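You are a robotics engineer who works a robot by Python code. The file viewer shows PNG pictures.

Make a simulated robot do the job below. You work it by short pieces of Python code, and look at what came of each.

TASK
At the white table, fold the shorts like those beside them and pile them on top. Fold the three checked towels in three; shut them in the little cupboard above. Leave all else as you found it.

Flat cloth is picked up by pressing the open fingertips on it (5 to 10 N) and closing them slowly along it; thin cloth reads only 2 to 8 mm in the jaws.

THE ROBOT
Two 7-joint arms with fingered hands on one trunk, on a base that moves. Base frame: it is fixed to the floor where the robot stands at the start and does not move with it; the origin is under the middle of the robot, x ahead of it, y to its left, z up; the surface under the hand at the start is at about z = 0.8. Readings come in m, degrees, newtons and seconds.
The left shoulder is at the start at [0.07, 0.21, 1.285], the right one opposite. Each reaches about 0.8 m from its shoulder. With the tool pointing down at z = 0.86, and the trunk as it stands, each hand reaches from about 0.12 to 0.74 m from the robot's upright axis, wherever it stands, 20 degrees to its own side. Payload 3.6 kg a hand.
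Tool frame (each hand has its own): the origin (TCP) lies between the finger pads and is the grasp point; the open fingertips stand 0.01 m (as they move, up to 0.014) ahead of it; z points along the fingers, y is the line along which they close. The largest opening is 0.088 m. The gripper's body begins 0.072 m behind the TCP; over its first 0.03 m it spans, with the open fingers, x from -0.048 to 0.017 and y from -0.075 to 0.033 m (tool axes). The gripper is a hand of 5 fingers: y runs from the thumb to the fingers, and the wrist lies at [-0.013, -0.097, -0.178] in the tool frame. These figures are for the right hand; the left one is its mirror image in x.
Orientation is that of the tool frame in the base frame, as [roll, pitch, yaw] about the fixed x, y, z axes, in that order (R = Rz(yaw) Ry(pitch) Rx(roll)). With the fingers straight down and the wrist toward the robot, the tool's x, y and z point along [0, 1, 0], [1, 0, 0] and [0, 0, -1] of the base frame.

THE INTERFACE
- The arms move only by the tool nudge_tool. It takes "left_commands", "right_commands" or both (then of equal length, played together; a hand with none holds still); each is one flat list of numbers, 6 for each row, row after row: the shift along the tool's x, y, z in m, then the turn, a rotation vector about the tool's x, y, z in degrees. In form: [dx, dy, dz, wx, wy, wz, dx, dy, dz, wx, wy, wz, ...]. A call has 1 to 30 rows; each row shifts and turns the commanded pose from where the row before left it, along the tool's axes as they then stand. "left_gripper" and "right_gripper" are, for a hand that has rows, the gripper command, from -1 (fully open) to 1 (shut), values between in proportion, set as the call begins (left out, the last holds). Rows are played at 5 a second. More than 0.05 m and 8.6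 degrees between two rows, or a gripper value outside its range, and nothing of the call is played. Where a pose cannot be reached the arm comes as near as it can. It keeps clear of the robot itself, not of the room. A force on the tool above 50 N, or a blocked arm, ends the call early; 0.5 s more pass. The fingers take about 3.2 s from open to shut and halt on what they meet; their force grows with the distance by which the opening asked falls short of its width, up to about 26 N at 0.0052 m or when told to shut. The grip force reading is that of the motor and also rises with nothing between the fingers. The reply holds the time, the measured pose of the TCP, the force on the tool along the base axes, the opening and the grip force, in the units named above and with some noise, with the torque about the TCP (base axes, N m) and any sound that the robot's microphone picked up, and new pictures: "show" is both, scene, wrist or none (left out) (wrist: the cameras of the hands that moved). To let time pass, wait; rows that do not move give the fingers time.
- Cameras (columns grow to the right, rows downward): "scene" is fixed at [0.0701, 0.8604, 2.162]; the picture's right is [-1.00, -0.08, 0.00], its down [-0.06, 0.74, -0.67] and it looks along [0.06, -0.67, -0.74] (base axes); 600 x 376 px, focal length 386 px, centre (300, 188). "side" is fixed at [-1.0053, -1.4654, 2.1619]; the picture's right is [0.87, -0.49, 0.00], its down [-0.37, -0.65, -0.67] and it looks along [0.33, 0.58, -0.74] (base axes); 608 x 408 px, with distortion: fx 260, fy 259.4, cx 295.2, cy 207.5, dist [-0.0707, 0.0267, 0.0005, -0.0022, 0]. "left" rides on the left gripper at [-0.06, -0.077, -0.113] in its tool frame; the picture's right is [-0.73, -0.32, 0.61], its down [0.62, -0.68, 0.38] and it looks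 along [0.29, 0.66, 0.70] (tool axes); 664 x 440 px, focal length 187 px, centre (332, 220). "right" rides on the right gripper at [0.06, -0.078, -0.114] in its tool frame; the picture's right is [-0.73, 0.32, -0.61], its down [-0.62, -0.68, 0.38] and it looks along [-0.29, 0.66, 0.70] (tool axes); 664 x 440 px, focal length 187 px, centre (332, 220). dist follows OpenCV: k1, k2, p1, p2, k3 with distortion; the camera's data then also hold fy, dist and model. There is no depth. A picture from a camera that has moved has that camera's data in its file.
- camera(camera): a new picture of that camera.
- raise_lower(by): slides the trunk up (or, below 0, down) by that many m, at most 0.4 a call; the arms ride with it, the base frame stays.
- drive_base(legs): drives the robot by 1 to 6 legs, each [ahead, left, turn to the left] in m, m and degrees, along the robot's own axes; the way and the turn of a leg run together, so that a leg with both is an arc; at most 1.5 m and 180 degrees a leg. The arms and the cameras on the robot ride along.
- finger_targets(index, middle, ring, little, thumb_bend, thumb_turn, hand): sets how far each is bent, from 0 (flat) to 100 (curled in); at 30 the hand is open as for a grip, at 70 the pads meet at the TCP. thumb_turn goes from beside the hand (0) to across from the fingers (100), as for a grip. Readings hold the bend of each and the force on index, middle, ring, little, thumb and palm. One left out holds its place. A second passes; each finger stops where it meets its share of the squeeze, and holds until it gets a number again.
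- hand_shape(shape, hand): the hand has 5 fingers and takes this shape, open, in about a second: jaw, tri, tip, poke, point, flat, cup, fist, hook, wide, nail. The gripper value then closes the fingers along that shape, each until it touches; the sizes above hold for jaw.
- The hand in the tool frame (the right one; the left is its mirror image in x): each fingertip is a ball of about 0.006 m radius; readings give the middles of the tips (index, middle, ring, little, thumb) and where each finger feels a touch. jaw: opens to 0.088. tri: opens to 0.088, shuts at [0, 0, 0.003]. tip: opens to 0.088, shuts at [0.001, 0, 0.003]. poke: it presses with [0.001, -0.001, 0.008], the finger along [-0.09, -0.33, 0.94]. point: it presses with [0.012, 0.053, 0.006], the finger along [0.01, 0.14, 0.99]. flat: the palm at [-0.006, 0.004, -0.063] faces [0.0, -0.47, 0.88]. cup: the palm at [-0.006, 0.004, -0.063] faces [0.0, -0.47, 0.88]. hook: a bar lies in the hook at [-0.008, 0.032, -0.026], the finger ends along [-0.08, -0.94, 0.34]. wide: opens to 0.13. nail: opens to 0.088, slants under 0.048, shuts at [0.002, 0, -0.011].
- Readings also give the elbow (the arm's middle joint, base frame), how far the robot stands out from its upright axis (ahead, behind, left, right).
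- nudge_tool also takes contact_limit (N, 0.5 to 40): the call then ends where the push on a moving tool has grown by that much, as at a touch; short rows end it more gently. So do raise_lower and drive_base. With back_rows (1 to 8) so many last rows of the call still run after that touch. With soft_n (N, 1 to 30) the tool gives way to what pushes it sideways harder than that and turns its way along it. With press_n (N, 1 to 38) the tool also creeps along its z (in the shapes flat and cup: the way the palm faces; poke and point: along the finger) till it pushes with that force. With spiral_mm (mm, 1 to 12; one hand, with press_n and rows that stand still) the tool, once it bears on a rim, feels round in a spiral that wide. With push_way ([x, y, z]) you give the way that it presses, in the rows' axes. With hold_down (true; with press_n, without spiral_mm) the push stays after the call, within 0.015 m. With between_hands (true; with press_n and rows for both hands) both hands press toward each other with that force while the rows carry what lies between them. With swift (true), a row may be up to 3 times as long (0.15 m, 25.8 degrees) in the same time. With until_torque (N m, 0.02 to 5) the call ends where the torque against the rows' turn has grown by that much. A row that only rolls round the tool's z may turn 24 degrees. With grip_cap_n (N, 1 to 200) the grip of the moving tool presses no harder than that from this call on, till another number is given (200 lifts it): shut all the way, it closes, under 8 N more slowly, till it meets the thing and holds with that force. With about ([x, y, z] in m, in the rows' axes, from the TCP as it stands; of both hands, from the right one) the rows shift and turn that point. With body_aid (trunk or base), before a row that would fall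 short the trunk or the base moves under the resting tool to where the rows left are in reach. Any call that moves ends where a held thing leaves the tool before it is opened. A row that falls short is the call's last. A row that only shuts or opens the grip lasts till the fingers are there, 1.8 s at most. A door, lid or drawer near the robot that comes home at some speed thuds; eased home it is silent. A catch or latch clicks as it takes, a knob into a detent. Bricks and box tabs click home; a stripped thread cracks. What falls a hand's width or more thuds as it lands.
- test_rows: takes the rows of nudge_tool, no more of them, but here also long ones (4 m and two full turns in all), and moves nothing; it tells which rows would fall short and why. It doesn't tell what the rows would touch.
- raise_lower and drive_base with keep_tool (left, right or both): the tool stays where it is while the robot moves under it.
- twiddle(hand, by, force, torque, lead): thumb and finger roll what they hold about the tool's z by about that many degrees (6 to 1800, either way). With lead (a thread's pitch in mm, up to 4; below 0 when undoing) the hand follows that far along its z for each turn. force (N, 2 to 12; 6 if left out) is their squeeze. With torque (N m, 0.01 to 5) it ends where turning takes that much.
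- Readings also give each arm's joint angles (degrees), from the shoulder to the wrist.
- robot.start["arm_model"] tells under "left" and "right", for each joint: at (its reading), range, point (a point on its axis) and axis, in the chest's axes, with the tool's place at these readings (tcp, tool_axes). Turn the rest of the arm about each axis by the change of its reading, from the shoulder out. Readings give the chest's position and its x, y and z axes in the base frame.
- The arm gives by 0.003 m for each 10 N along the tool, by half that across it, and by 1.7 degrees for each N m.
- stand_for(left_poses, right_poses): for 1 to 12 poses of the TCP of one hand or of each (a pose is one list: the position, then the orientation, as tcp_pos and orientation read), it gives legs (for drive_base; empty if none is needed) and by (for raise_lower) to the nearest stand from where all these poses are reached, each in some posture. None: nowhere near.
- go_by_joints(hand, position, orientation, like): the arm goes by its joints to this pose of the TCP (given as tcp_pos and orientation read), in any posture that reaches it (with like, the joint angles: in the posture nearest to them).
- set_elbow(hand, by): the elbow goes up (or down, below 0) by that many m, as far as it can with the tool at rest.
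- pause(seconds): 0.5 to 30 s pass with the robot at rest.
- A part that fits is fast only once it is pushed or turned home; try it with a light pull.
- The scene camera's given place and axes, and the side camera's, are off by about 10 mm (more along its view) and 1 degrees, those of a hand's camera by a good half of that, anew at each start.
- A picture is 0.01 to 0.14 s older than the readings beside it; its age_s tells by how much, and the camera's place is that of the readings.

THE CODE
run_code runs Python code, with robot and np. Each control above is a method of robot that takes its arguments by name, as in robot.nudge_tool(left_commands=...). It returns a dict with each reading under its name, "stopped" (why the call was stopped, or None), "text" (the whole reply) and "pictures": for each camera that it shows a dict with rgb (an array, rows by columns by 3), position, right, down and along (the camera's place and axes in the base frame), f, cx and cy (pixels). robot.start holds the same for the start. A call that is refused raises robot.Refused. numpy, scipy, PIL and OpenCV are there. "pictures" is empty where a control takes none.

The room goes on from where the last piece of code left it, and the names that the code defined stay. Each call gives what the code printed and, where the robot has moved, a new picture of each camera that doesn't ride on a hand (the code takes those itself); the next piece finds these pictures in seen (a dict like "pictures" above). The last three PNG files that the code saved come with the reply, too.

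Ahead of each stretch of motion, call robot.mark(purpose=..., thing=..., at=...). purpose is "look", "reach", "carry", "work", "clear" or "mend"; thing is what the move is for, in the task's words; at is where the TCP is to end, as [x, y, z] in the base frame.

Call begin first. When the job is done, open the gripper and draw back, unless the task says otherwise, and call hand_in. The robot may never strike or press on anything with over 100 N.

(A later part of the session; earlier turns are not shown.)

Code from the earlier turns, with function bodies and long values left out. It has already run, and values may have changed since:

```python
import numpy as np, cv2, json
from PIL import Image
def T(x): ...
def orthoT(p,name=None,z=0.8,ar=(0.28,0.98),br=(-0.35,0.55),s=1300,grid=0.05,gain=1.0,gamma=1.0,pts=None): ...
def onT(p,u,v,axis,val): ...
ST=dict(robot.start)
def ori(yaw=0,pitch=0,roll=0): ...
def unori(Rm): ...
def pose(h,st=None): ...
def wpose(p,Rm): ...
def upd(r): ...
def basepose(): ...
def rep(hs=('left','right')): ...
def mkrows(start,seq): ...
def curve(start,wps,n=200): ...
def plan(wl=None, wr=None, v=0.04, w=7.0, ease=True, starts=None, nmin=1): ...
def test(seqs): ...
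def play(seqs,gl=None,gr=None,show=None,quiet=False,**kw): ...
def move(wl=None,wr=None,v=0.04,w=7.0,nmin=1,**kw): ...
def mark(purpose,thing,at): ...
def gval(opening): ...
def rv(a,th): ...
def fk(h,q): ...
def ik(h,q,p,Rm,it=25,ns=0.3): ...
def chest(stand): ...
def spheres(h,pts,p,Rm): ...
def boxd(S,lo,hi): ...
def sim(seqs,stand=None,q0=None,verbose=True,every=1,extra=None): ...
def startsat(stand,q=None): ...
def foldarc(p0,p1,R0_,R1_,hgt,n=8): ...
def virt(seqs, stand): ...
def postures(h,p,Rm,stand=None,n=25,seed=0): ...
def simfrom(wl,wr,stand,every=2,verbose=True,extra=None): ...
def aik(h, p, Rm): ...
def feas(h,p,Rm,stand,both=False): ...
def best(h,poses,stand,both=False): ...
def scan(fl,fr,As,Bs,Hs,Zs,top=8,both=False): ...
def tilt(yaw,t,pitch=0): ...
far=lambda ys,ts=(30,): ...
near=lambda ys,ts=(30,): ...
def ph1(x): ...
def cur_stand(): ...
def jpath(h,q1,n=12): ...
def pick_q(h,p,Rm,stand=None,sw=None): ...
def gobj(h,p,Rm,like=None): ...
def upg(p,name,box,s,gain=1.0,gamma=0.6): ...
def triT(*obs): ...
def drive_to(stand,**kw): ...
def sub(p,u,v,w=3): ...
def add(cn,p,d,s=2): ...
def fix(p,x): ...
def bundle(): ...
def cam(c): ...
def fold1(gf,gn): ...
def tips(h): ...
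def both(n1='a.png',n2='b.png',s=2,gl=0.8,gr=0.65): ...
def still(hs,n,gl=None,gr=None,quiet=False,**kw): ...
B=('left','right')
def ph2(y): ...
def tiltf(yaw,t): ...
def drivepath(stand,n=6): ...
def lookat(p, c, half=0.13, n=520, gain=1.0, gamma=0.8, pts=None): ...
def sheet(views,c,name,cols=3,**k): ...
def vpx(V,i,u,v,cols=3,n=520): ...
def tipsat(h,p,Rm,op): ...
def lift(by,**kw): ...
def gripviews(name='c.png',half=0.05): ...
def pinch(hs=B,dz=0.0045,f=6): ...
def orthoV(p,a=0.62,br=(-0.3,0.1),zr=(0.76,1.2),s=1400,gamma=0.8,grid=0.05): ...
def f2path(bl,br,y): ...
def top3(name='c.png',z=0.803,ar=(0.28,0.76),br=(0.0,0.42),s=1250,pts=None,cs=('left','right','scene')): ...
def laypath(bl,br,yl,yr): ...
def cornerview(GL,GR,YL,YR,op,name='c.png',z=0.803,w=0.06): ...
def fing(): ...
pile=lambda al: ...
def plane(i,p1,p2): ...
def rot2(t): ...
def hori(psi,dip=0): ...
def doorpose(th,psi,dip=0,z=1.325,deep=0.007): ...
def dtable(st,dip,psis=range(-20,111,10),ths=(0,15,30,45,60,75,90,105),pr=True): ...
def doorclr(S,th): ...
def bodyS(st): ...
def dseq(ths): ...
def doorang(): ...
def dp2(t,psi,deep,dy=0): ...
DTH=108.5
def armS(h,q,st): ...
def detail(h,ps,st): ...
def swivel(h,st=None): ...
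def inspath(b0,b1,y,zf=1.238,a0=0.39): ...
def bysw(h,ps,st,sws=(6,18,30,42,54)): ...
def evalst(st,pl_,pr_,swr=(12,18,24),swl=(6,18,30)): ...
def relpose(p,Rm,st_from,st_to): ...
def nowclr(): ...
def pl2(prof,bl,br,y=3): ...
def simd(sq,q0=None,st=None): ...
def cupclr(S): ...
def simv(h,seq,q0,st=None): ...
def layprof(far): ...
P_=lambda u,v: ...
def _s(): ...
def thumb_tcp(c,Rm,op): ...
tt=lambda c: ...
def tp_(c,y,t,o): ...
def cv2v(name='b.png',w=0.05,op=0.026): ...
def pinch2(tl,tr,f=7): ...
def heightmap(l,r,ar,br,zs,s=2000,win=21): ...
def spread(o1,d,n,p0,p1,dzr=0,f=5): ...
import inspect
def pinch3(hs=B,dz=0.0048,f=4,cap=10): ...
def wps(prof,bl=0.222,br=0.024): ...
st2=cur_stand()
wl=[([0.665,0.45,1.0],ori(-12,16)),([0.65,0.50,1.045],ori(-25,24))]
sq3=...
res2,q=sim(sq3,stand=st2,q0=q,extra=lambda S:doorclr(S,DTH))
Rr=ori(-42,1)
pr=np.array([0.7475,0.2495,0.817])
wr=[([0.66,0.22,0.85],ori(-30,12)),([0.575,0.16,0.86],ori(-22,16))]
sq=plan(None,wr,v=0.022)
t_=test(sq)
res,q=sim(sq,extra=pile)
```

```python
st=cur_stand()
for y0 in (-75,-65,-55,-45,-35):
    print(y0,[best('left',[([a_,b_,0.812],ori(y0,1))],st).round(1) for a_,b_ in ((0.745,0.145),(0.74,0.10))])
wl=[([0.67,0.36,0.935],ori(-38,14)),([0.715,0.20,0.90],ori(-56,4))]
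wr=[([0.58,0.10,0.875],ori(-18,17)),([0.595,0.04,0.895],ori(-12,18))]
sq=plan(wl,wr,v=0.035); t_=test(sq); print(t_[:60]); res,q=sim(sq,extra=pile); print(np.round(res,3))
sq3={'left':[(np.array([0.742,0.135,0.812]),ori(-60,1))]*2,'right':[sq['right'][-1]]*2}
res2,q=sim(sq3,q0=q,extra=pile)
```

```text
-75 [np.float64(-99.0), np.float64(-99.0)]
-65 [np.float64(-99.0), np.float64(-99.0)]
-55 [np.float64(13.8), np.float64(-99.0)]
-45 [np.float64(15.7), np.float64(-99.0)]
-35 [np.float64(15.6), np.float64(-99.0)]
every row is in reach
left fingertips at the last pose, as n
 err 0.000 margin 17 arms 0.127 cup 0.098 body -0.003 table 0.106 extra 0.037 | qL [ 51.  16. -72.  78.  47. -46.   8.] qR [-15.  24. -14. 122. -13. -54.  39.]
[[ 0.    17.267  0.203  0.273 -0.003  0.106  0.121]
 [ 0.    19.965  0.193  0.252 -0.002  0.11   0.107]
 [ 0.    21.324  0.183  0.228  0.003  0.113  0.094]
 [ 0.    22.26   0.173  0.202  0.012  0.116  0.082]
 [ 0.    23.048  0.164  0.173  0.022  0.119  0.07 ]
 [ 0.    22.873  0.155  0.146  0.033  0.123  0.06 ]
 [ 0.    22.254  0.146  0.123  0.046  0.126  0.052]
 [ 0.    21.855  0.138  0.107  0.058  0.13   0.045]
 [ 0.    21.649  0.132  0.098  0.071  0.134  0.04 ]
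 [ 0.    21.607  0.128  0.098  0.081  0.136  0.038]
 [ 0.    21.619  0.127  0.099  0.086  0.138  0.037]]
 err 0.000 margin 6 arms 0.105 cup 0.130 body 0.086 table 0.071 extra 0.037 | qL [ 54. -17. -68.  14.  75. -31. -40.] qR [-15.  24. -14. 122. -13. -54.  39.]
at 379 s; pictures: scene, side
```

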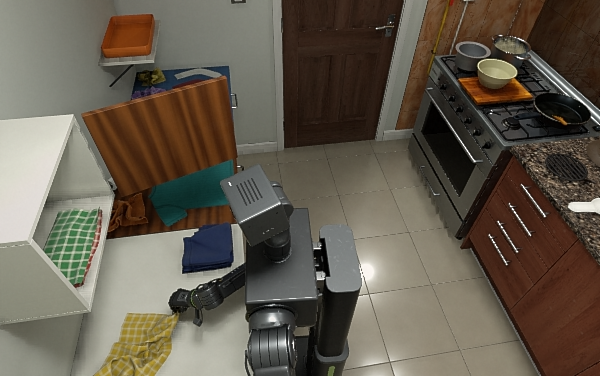

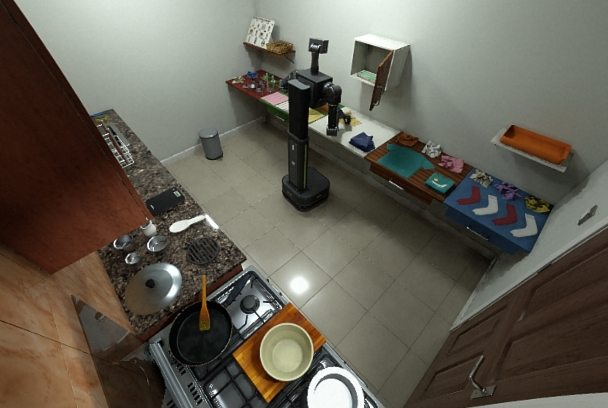

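```python
st=cur_stand(); q={h:ST[h+'_joint angles'] for h in B}
ST2=[0.125,0.18,-3,st[3]]
for s_ in drivepath(ST2,5):
    ps={h:[relpose(*pose(h),st,s_)] for h in B}
    print(np.round(ps['right'][0][0],3),np.round(ps['left'][0][0],3),end=' ')
    S=armS('right',np.array(q['right']),s_); print('pile %.3f door %.3f'%(pile(S),doorclr(S,DTH)))
for y0 in (-75,-65,-55,-45,-35):
    print(y0,[best('left',[([a_,b_,0.812],ori(y0,1))],ST2).round(1) for a_,b_ in ((0.745,0.145),(0.72,0.12),(0.70,0.08),(0.72,0.06))])
```

```text
[0.575 0.161 0.86 ] [0.65  0.501 0.935] pile 0.126 door 0.219
[0.563 0.134 0.86 ] [0.636 0.475 0.935] pile 0.101 door 0.196
[0.552 0.107 0.86 ] [0.622 0.449 0.935] pile 0.074 door 0.174
[0.541 0.08  0.86 ] [0.608 0.422 0.935] pile 0.048 door 0.154
[0.53  0.053 0.86 ] [0.594 0.395 0.935] pile 0.022 door 0.136
-75 [np.float64(-99.0), np.float64(-99.0), np.float64(-99.0), np.float64(-99.0)]
-65 [np.float64(-99.0), np.float64(16.4), np.float64(20.1), np.float64(-99.0)]
-55 [np.float64(13.2), np.float64(27.1), np.float64(23.7), np.float64(-99.0)]
-45 [np.float64(24.0), np.float64(28.8), np.float64(24.8), np.float64(13.2)]
-35 [np.float64(28.5), np.float64(29.2), np.float64(24.7), np.float64(15.0)]
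at 379 s; pictures: none, as the robot has not moved
```

```python
mark('reach','yellow towel',[0.745,0.14,0.815])
r_=drive_to(ST2,keep_tool='right'); print(r_['stopped']); rep(B); fing()
wl=[([0.66,0.29,0.925],ori(-38,13)),([0.715,0.175,0.875],ori(-50,3))]
wr=[([0.572,0.115,0.865],ori(-16,16)),([0.572,0.075,0.872],ori(-10,17))]
sq=plan(wl,wr,v=0.03); t_=test(sq); print(t_[:60]); res,q=sim(sq,extra=pile)
sq3={'left':[(np.array([0.735,0.13,0.812]),ori(-52,1))]*2,'right':[sq['right'][-1]]*2}
res2,q=sim(sq3,q0=q,extra=pile)
if t_.startswith('every') and res[:,2].min()>0.03 and res[:,3].min()>0.04 and res[:,6].min()>0.03:
    play(sq); fing()
    l,r=cam('left'),cam('right')
    top3('c.png',z=0.803,ar=(0.52,0.9),br=(0.02,0.40),s=1700)
    Image.fromarray(np.hstack([orthoT(p,z=0.802,ar=(0.68,0.80),br=(0.07,0.19),s=6500,gamma=g,grid=0.01) for p,g in((l,1.1),(r,0.8))])).save('b.png')
```

```text
None
t 382.5 stopped None base [ 0.1242  0.1793 -3.    ] chestz 1.2898
  left [0.5932 0.3944 0.9346] ypr [-23.1  23.7   0.1] F [ 0.2 -0.6  0.3] open 0.035 gf 0.0 ff [0.1, 0.0, 0.1, 0.0, 0.0, 0.1] elb [0.218 0.637 1.117] q [-8.7, 58.1, -22.3, 120.7, 11.5, -27.5, 40.5]
  right [0.5744 0.1594 0.8596] ypr [-21.9  16.3   0.2] F [ 0.5 -0.6  0.8] open 0.0 gf 7.8 ff [0.1, 0.0, 0.0, 0.0, 0.0, 0.1] elb [0.214 0.01  0.987] q [1.5, -5.2, -43.5, 94.3, -50.2, -73.7, 65.4]
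left 0.0 0.035 [[-0.0053, 0.0237, 0.0031], [0.0092, 0.0242, 0.0026], [-0.0001, -0.0246, 0.0028]]
right 7.8 0.0 [[0.0064, 0.0026, 0.0039], [-0.0096, 0.0009, 0.0046], [0.0017, -0.0107, 0.0031]]
every row is in reach
left fingertips at the last pose, as n
 err 0.000 margin 13 arms 0.094 cup 0.115 body -0.007 table 0.105 extra 0.048 | qL [ 49.  21. -67.  69.  56. -42.  -5.] qR [ -7.   5. -30. 111. -34. -60.  44.]
 err 0.000 margin 21 arms 0.063 cup 0.154 body 0.004 table 0.071 extra 0.048 | qL [ 51.   1. -66.  33.  69. -34. -30.] qR [ -7.   5. -30. 111. -34. -60.  44.]
t 385.9 stopped None base [ 0.1241  0.1793 -3.    ] chestz 1.2898
  left [0.7152 0.1747 0.8745] ypr [-50.1   3.    0. ] F [0.5 1.  0.8] open 0.0353 gf 0.0 ff [0.0, 0.0, 0.1, 0.1, 0.0, 0.0] elb [0.434 0.45  1.096] q [46.8, 19.7, -62.1, 69.4, 54.1, -44.4, -7.9]
  right [0.5721 0.0742 0.8722] ypr [-10.3  16.8  -0. ] F [1.1 0.3 0.8] open 0.0 gf 7.9 ff [0.1, 0.0, 0.0, 0.0, 0.0, 0.0] elb [ 0.196 -0.091  0.987] q [-1.1, 13.4, -39.0, 110.7, -32.0, -66.1, 54.2]
left 0.0 0.0353 [[-0.0053, 0.0237, 0.0031], [0.0092, 0.0242, 0.0026], [-0.0001, -0.0246, 0.0028]]
right 7.9 0.0 [[0.0064, 0.0026, 0.0039], [-0.0096, 0.0009, 0.0046], [0.0017, -0.0107, 0.0031]]
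at 386 s; pictures: scene, side, c.png, b.png
```

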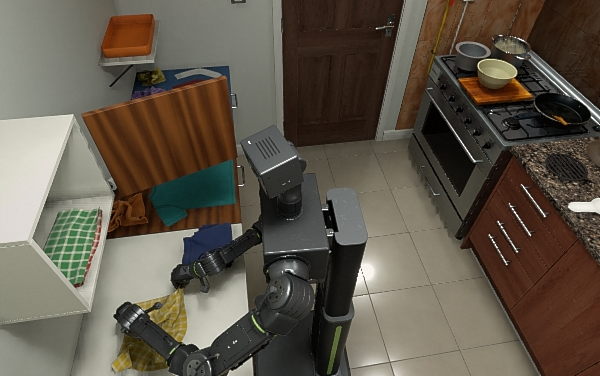

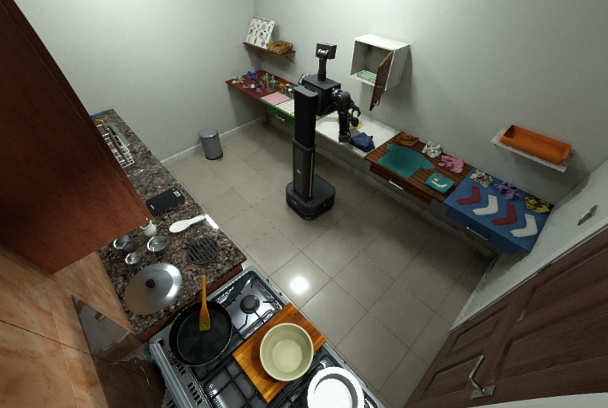

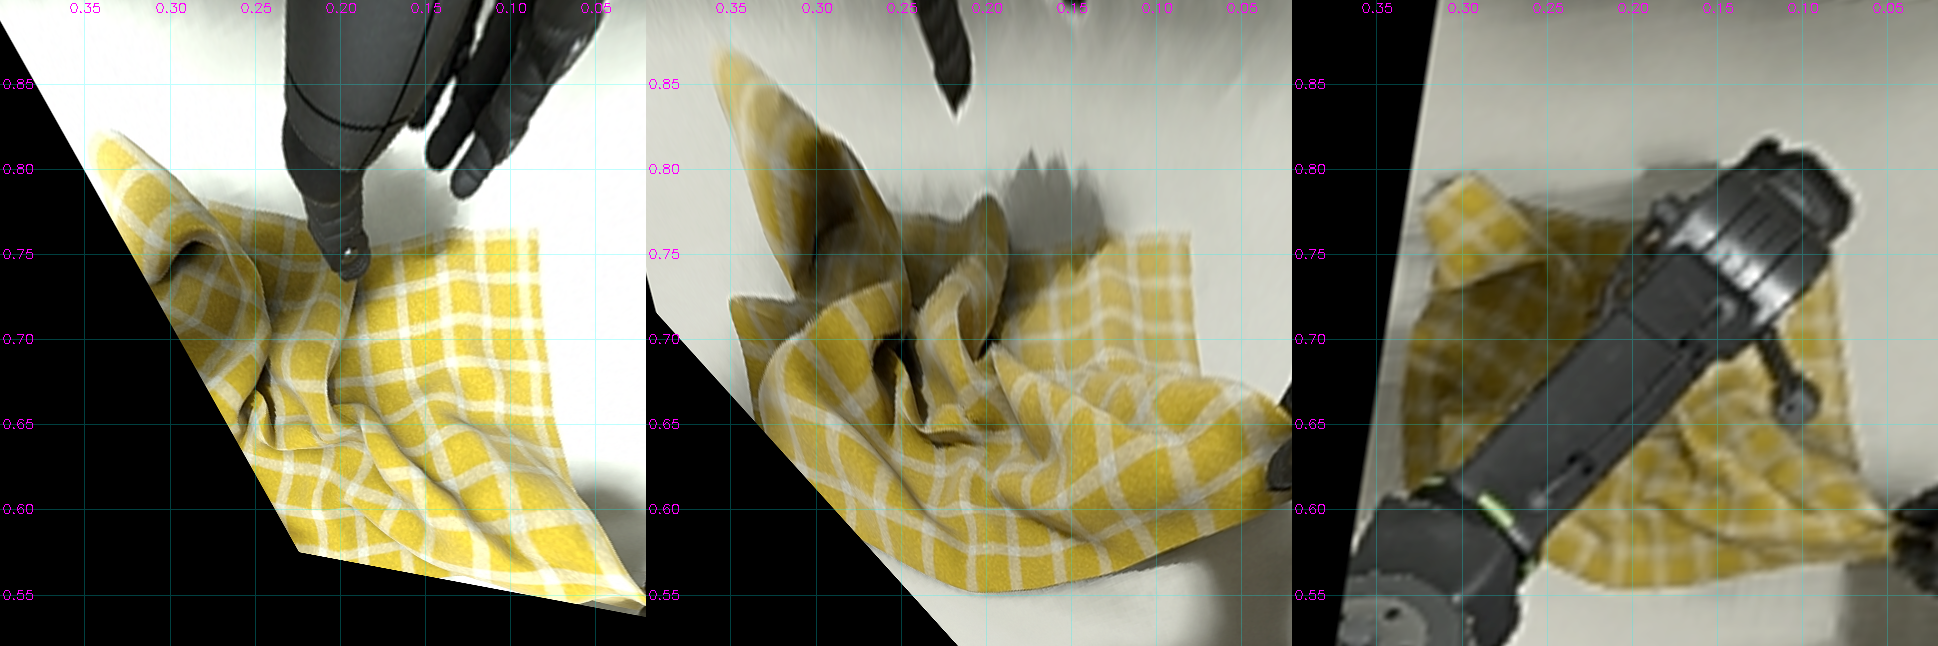

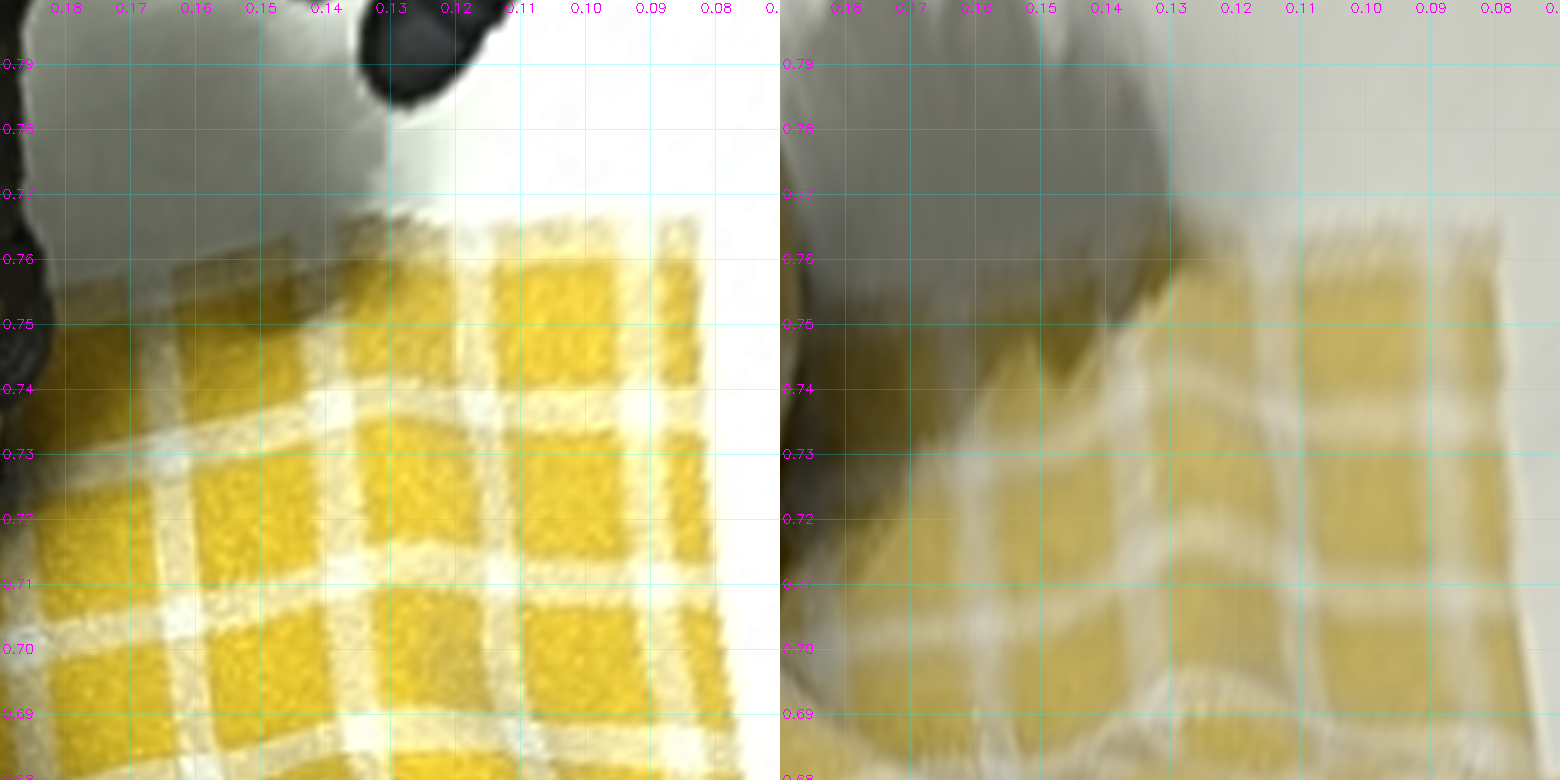

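```python
st=cur_stand()
for zt in (1.29,1.27,1.255,1.24):
    s_=list(st); s_[3]=zt
    print(zt,[(y0,best('left',[([0.739,0.105,0.811],ori(y0,1))],s_).round(1)) for y0 in (-60,-55,-50,-45,-40)])
s_=list(st); s_[3]=1.255
S=armS('right',np.array(ST['right_joint angles']),s_); print('pile %.3f door %.3f'%(pile(S),doorclr(S,DTH)), 'table',boxd(S[:14],[0.33,-2,0.6],[0.93,2,0.8]))
```

```text
1.29 [(-60, np.float64(-99.0)), (-55, np.float64(-99.0)), (-50, np.float64(7.7)), (-45, np.float64(15.0)), (-40, np.float64(19.1))]
1.27 [(-60, np.float64(7.2)), (-55, np.float64(16.4)), (-50, np.float64(21.6)), (-45, np.float64(23.9)), (-40, np.float64(24.5))]
1.255 [(-60, np.float64(18.3)), (-55, np.float64(23.7)), (-50, np.float64(25.5)), (-45, np.float64(26.3)), (-40, np.float64(26.7))]
1.24 [(-60, np.float64(24.8)), (-55, np.float64(26.7)), (-50, np.float64(27.7)), (-45, np.float64(28.3)), (-40, np.float64(28.5))]
pile 0.045 door 0.131 table 0.08299882030687958
at 386 s; pictures: none, as the robot has not moved
```

```python
lift(-0.028)
Rl=ori(-52,1); pl=np.array([0.739,0.105,0.817])
sq=plan([(pl+np.array([-0.008,0.022,0.022]),ori(-51,2)),(pl,Rl)],None,v=0.018); t_=test(sq); print(t_[:60]); res,q=sim(sq,extra=pile)
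if t_.startswith('every') and res[:,2].min()>0.02:
    play(sq,grip_cap_n=8)
    l=cam('left')
    Image.fromarray(orthoT(l,z=0.802,ar=(0.68,0.80),br=(0.05,0.17),s=6500,gamma=0.9,grid=0.01,pts=tipsat('left',*pose('left'),0.035))).save('c.png')
```

```text
every row is in reach
left fingertips at the last pose, as n
 err 0.000 margin 23 arms 0.056 cup 0.148 body 0.025 table 0.076 extra 0.045 | qL [ 54.   0. -68.  38.  65. -37. -21.] qR [ -1.  14. -40. 111. -32. -67.  55.]
t 388.8 stopped None base [ 0.1241  0.1793 -3.    ] chestz 1.2615
  left [0.739  0.1044 0.8163] ypr [-51.8   1.    0.1] F [ 0.1 -0.   0.7] open 0.0353 gf 0.1 ff [0.1, 0.0, 0.0, 0.0, 0.0, 0.1] elb [0.453 0.346 1.085] q [52.4, 0.4, -63.0, 39.2, 60.0, -39.1, -21.1]
at 389 s; pictures: scene, side, c.png
```

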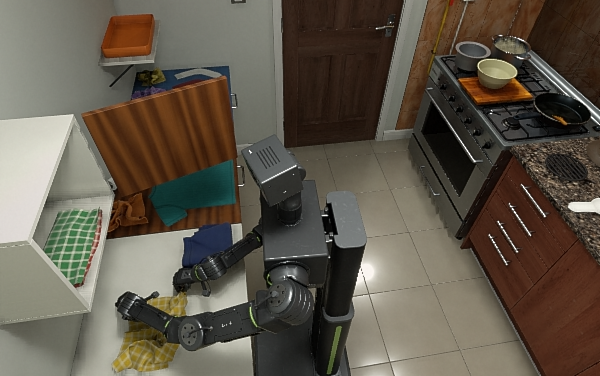

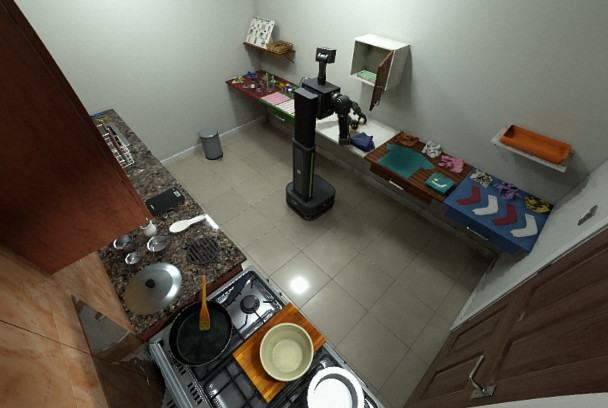

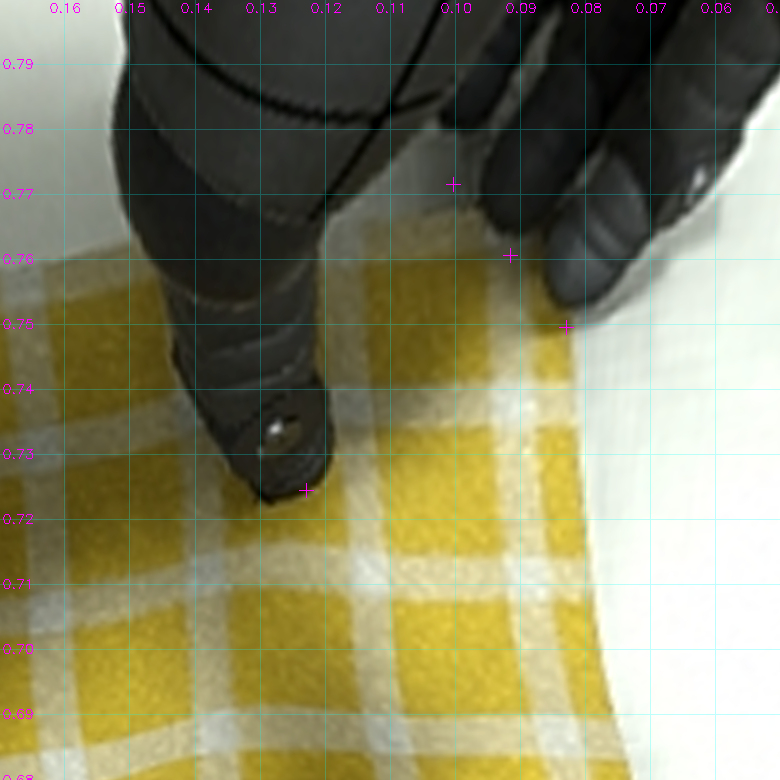

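```python
pinch2(np.array([0.739,0.1055,0.8113]),None,f=6)
mark('work','yellow towel',[0.648,0.29,1.178])
p=pose('left')[0]
move([(p+np.array([-0.008,0.012,0.03]),ori(-48,3))],None,v=0.012); fing()
l,r=cam('left'),cam('right'); p=pose('left')[0]
Image.fromarray(np.hstack([lookat(l,p,0.07,800,gamma=0.9)['rgb'],lookat(r,p,0.07,800,gamma=0.65)['rgb']])).save('b.png')
```

```text
[('left', np.float64(0.8115), 7.2)]
t 392.4 stopped None base [ 0.1242  0.1793 -3.    ] chestz 1.2615
  left [0.7392 0.1047 0.8125] ypr [-51.8   1.1   0.1] F [1.2 0.1 5.5] open 0.0 gf 8.0 ff [0.0, 0.1, 0.1, 0.0, 0.1, 0.1] elb [0.453 0.343 1.085] q [52.4, -0.3, -62.6, 37.5, 60.7, -38.4, -22.6]
left 8.0 0.0 [[-0.0065, 0.0043, 0.004], [0.0093, 0.0029, 0.0037], [0.0001, -0.0081, 0.0043]]
right 8.2 0.0 [[0.0064, 0.0026, 0.0039], [-0.0096, 0.0009, 0.0046], [0.0017, -0.0107, 0.0031]]
t 394.0 stopped None base [ 0.1241  0.1793 -3.    ] chestz 1.2615
  left [0.7308 0.1176 0.8409] ypr [-48.    2.9   0. ] F [0.4 0.1 0.3] open 0.0 gf 8.2 ff [0.0, 0.0, 0.0, 0.0, 0.1, 0.0] elb [0.448 0.39  1.074] q [49.9, 8.6, -63.3, 56.7, 50.3, -42.3, -5.0]
left 8.2 0.0 [[-0.0074, 0.0053, 0.0031], [0.0093, 0.0029, 0.0037], [0.0005, -0.0063, 0.0046]]
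right 7.8 0.0 [[0.0064, 0.0026, 0.0039], [-0.0096, 0.0009, 0.0046], [0.0017, -0.0107, 0.0031]]
at 394 s; pictures: scene, side, b.png
```

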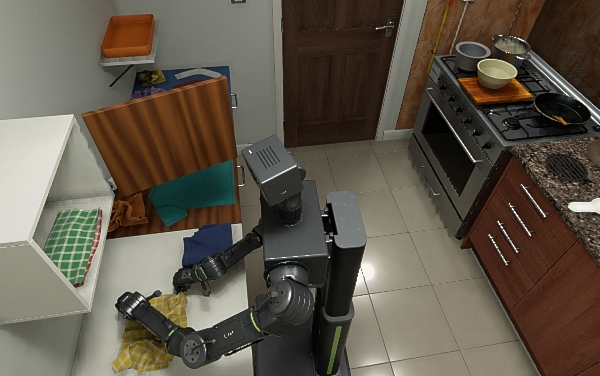

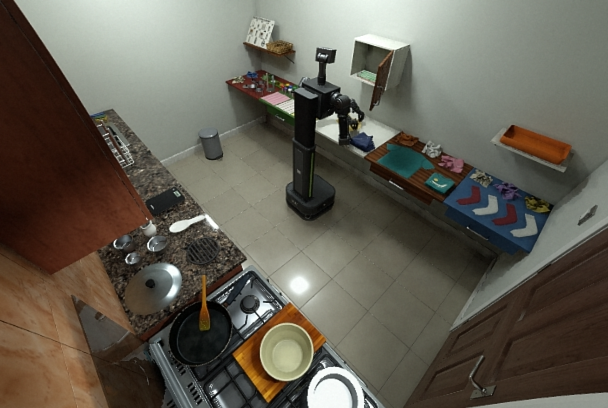

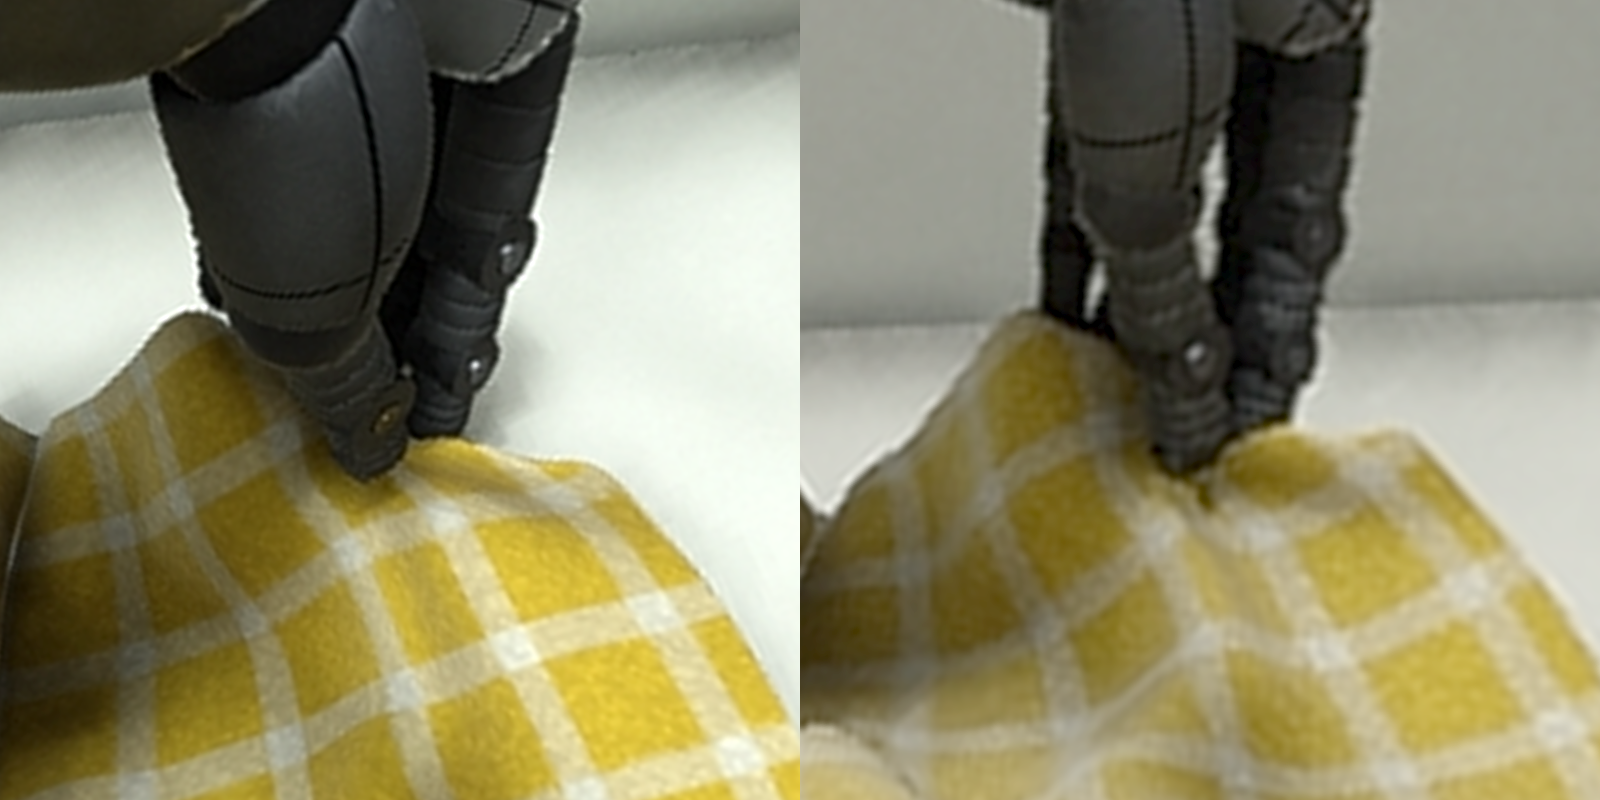

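```python
YWL,YWR=-2,15
wl=[([0.70,0.175,0.885],ori(-36,12)),([0.65,0.25,0.96],tiltf(-17,30)),([0.642,0.285,1.04],tiltf(YWL,48))]
wr=[([0.575,0.072,0.885],ori(-4,22)),([0.60,0.076,0.96],tiltf(7,34)),([0.642,0.088,1.04],tiltf(YWR,48))]
sq=plan(wl,wr,v=0.025,w=6); t_=test(sq); print(t_[:60]); res,q=sim(sq,extra=pile)
print(np.round([np.linalg.norm(a[0]-b[0]) for a,b in zip(sq['left'],sq['right'])],3)); o,q=simd(sq)
s_=cur_stand(); s_[3]=1.40
for h in B:
    S=armS(h,np.array(q[h]),s_); print(h,'door %.3f cup %.3f'%(doorclr(S,DTH),cupclr(S)))
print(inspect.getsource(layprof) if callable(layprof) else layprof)
```

```text
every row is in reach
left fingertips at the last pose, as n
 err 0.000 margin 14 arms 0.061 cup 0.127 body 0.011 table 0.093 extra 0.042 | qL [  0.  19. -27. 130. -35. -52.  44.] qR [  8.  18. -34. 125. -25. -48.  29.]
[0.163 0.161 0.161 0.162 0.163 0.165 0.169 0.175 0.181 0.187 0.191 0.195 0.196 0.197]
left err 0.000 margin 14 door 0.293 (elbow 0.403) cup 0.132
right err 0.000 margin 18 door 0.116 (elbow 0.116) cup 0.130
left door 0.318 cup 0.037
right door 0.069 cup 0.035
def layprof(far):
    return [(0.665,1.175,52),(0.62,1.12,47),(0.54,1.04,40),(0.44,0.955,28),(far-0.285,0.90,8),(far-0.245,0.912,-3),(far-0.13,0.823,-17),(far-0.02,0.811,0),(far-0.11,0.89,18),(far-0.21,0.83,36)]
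at 394 s; pictures: scene, side
```

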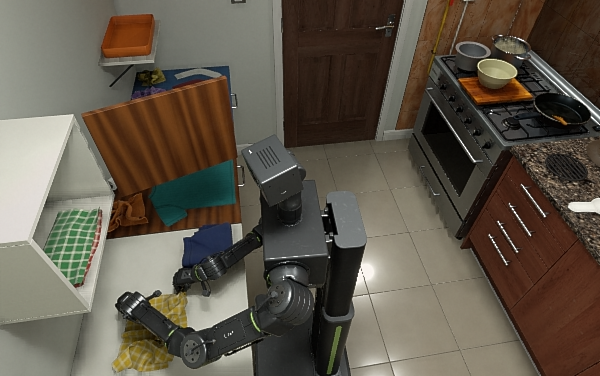

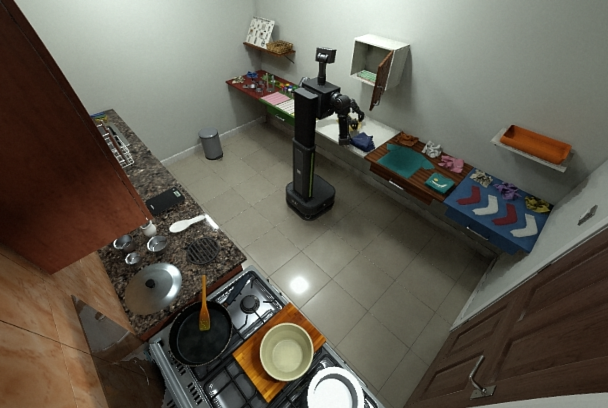

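```python
play(sq); fing()
s_=cur_stand(); s_[3]=1.40
cl=[min(doorclr(armS(h,np.array(ST[h+'_joint angles']),s_),DTH),cupclr(armS(h,np.array(ST[h+'_joint angles']),s_))) for h in B]; print(cl)
if min(cl)>0.025 and min(ST[h+'_grip force'] if h+'_grip force' in ST else 9 for h in B)>6:
    lift(1.40-ST['chest position'][2]); rep(B); fing(); nowclr()
both()
```

```text
t 397.3 stopped None base [ 0.1241  0.1793 -3.    ] chestz 1.2616
  left [0.6425 0.2858 1.0395] ypr [-3.3 47.8  2.2] F [-1.3 -1.1 -0.1] open 0.0 gf 8.1 ff [0.0, 0.1, 0.1, 0.0, 0.0, 0.0] elb [0.277 0.526 0.998] q [9.2, 31.7, -38.3, 129.7, -36.4, -60.5, 58.8]
  right [0.6416 0.0885 1.0408] ypr [ 22.   46.  -16.2] F [1.5 1.5 0.9] open 0.0 gf 7.8 ff [0.0, 0.0, 0.1, 0.0, 0.0, 0.0] elb [ 0.266 -0.154  0.99 ] q [14.0, 25.2, -41.6, 125.3, -27.6, -51.8, 39.7]
left 8.1 0.0 [[-0.007, 0.0041, 0.0042], [0.0093, 0.0029, 0.0037], [-0.0002, -0.0047, 0.0031]]
right 7.8 0.0 [[0.0064, 0.0033, 0.0035], [-0.0096, 0.0009, 0.0046], [0.0019, -0.0087, 0.0034]]
[np.float64(0.03561839575291907), np.float64(0.03218011159828901)]
t 399.8 stopped None base [ 0.1241  0.1793 -3.    ] chestz 1.4001
  left [0.6429 0.2857 1.1774] ypr [-3.3 47.8  2.2] F [-0.8 -1.5 -0.5] open 0.0 gf 8.7 ff [0.0, 0.1, 0.0, 0.0, 0.0, 0.0] elb [0.278 0.526 1.137] q [9.3, 31.9, -38.5, 129.6, -36.5, -60.6, 59.0]
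  right [0.6421 0.0888 1.1783] ypr [ 22.   46.  -16.2] F [1.6 1.6 1.2] open 0.0 gf 7.6 ff [0.0, 0.0, 0.0, 0.1, 0.0, 0.0] elb [ 0.267 -0.156  1.13 ] q [14.5, 25.6, -42.3, 125.2, -28.0, -52.1, 40.7]
left 8.7 0.0 [[-0.007, 0.0041, 0.0042], [0.0093, 0.0029, 0.0037], [-0.0002, -0.0047, 0.0031]]
right 7.6 0.0 [[0.0064, 0.0033, 0.0035], [-0.0096, 0.0009, 0.0046], [0.0019, -0.0087, 0.0034]]
door/cup/swivel {'left': (0.32, 0.036, 36.0), 'right': (0.03, 0.035, 36.0)}
at 400 s; pictures: scene, side, a.png, b.png
```

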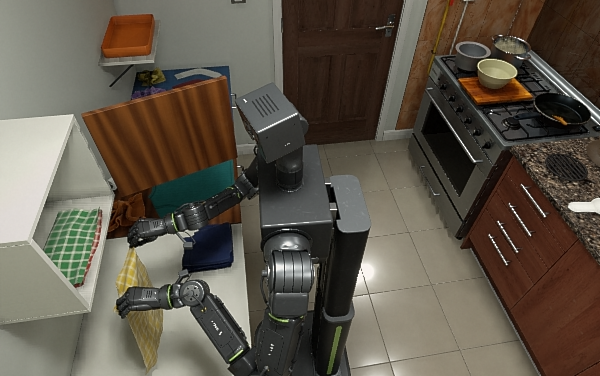

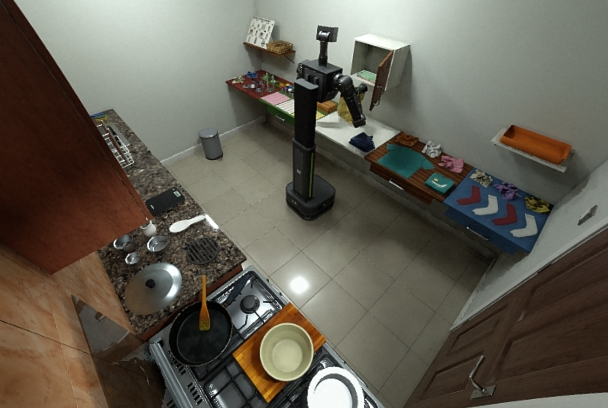

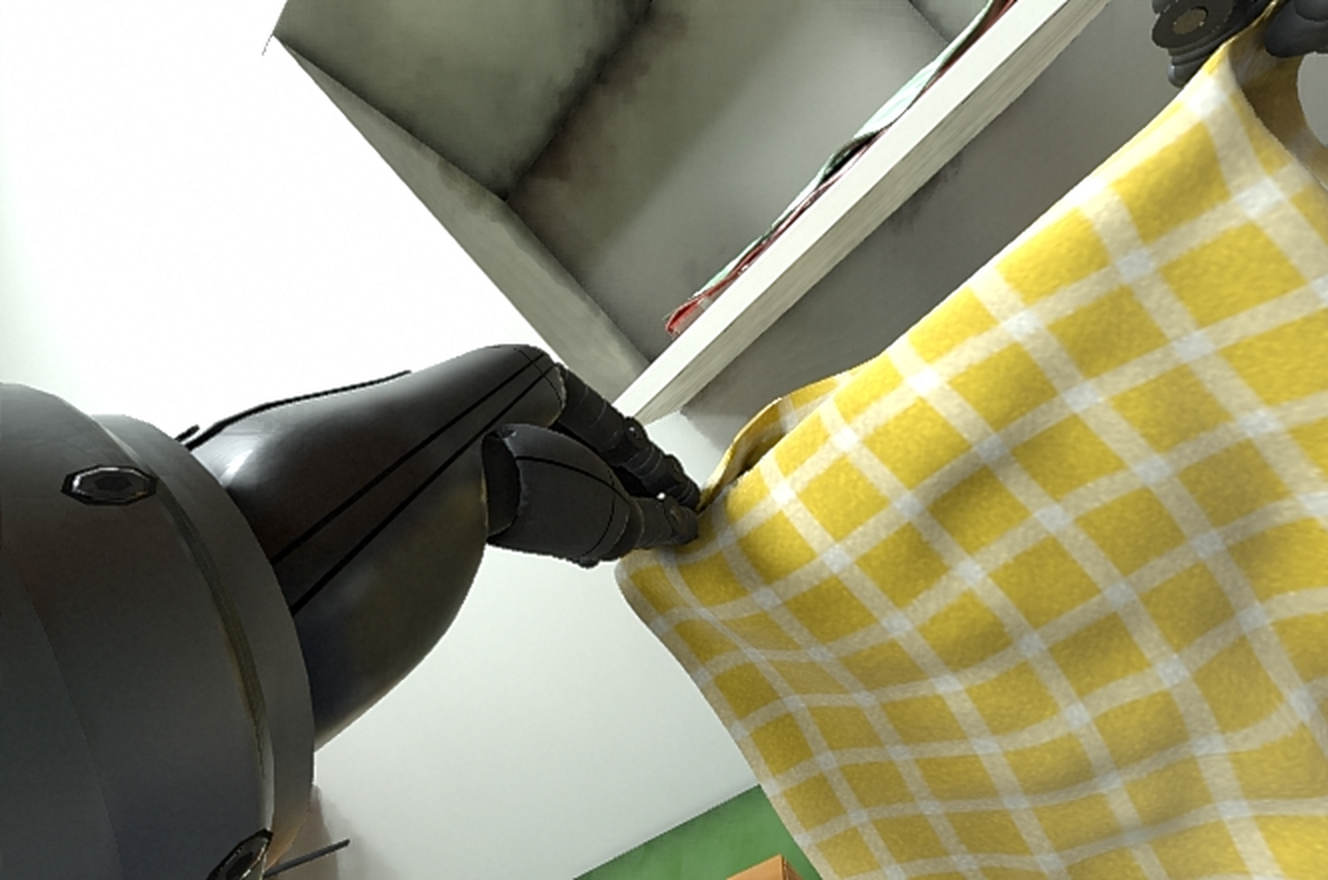

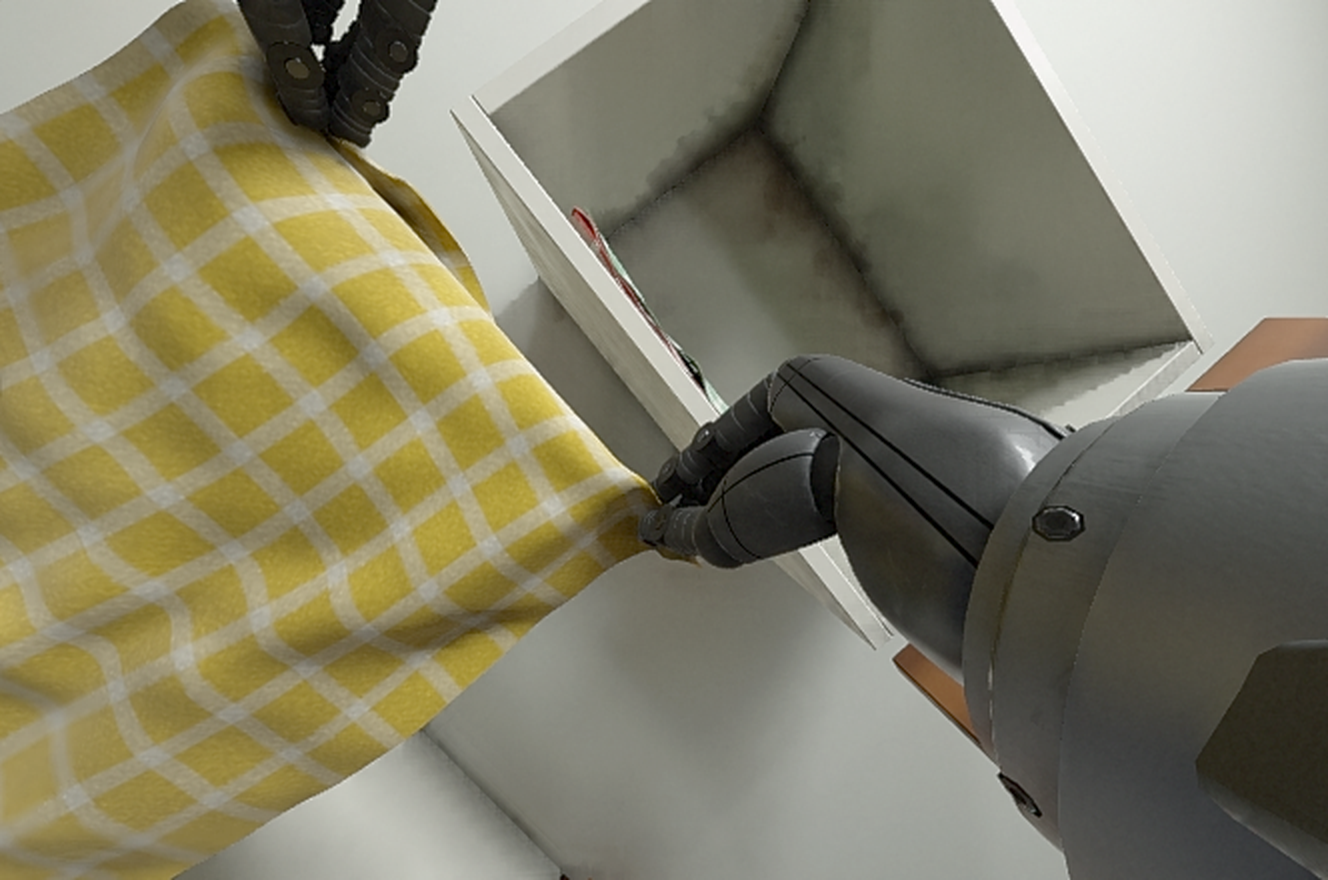

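```python
l,r,s,sd=cam('left'),cam('right'),cam('scene'),cam('side')
Image.fromarray(np.hstack([orthoV(l,a=0.645,br=(0.0,0.38),zr=(0.78,1.22),s=1700,grid=0.05),orthoV(r,a=0.645,br=(0.0,0.38),zr=(0.78,1.22),s=1700,grid=0.05,gamma=0.65)])).save('c.png')
Image.fromarray(np.hstack([lookat(s,np.array([0.64,0.19,1.0]),0.25,800)['rgb'],lookat(sd,np.array([0.64,0.19,1.0]),0.3,800,gamma=0.6)['rgb']])).save('a.png')
gripviews('b.png',0.05)
```

```text
at 401 s; pictures: c.png, a.png, b.png
```

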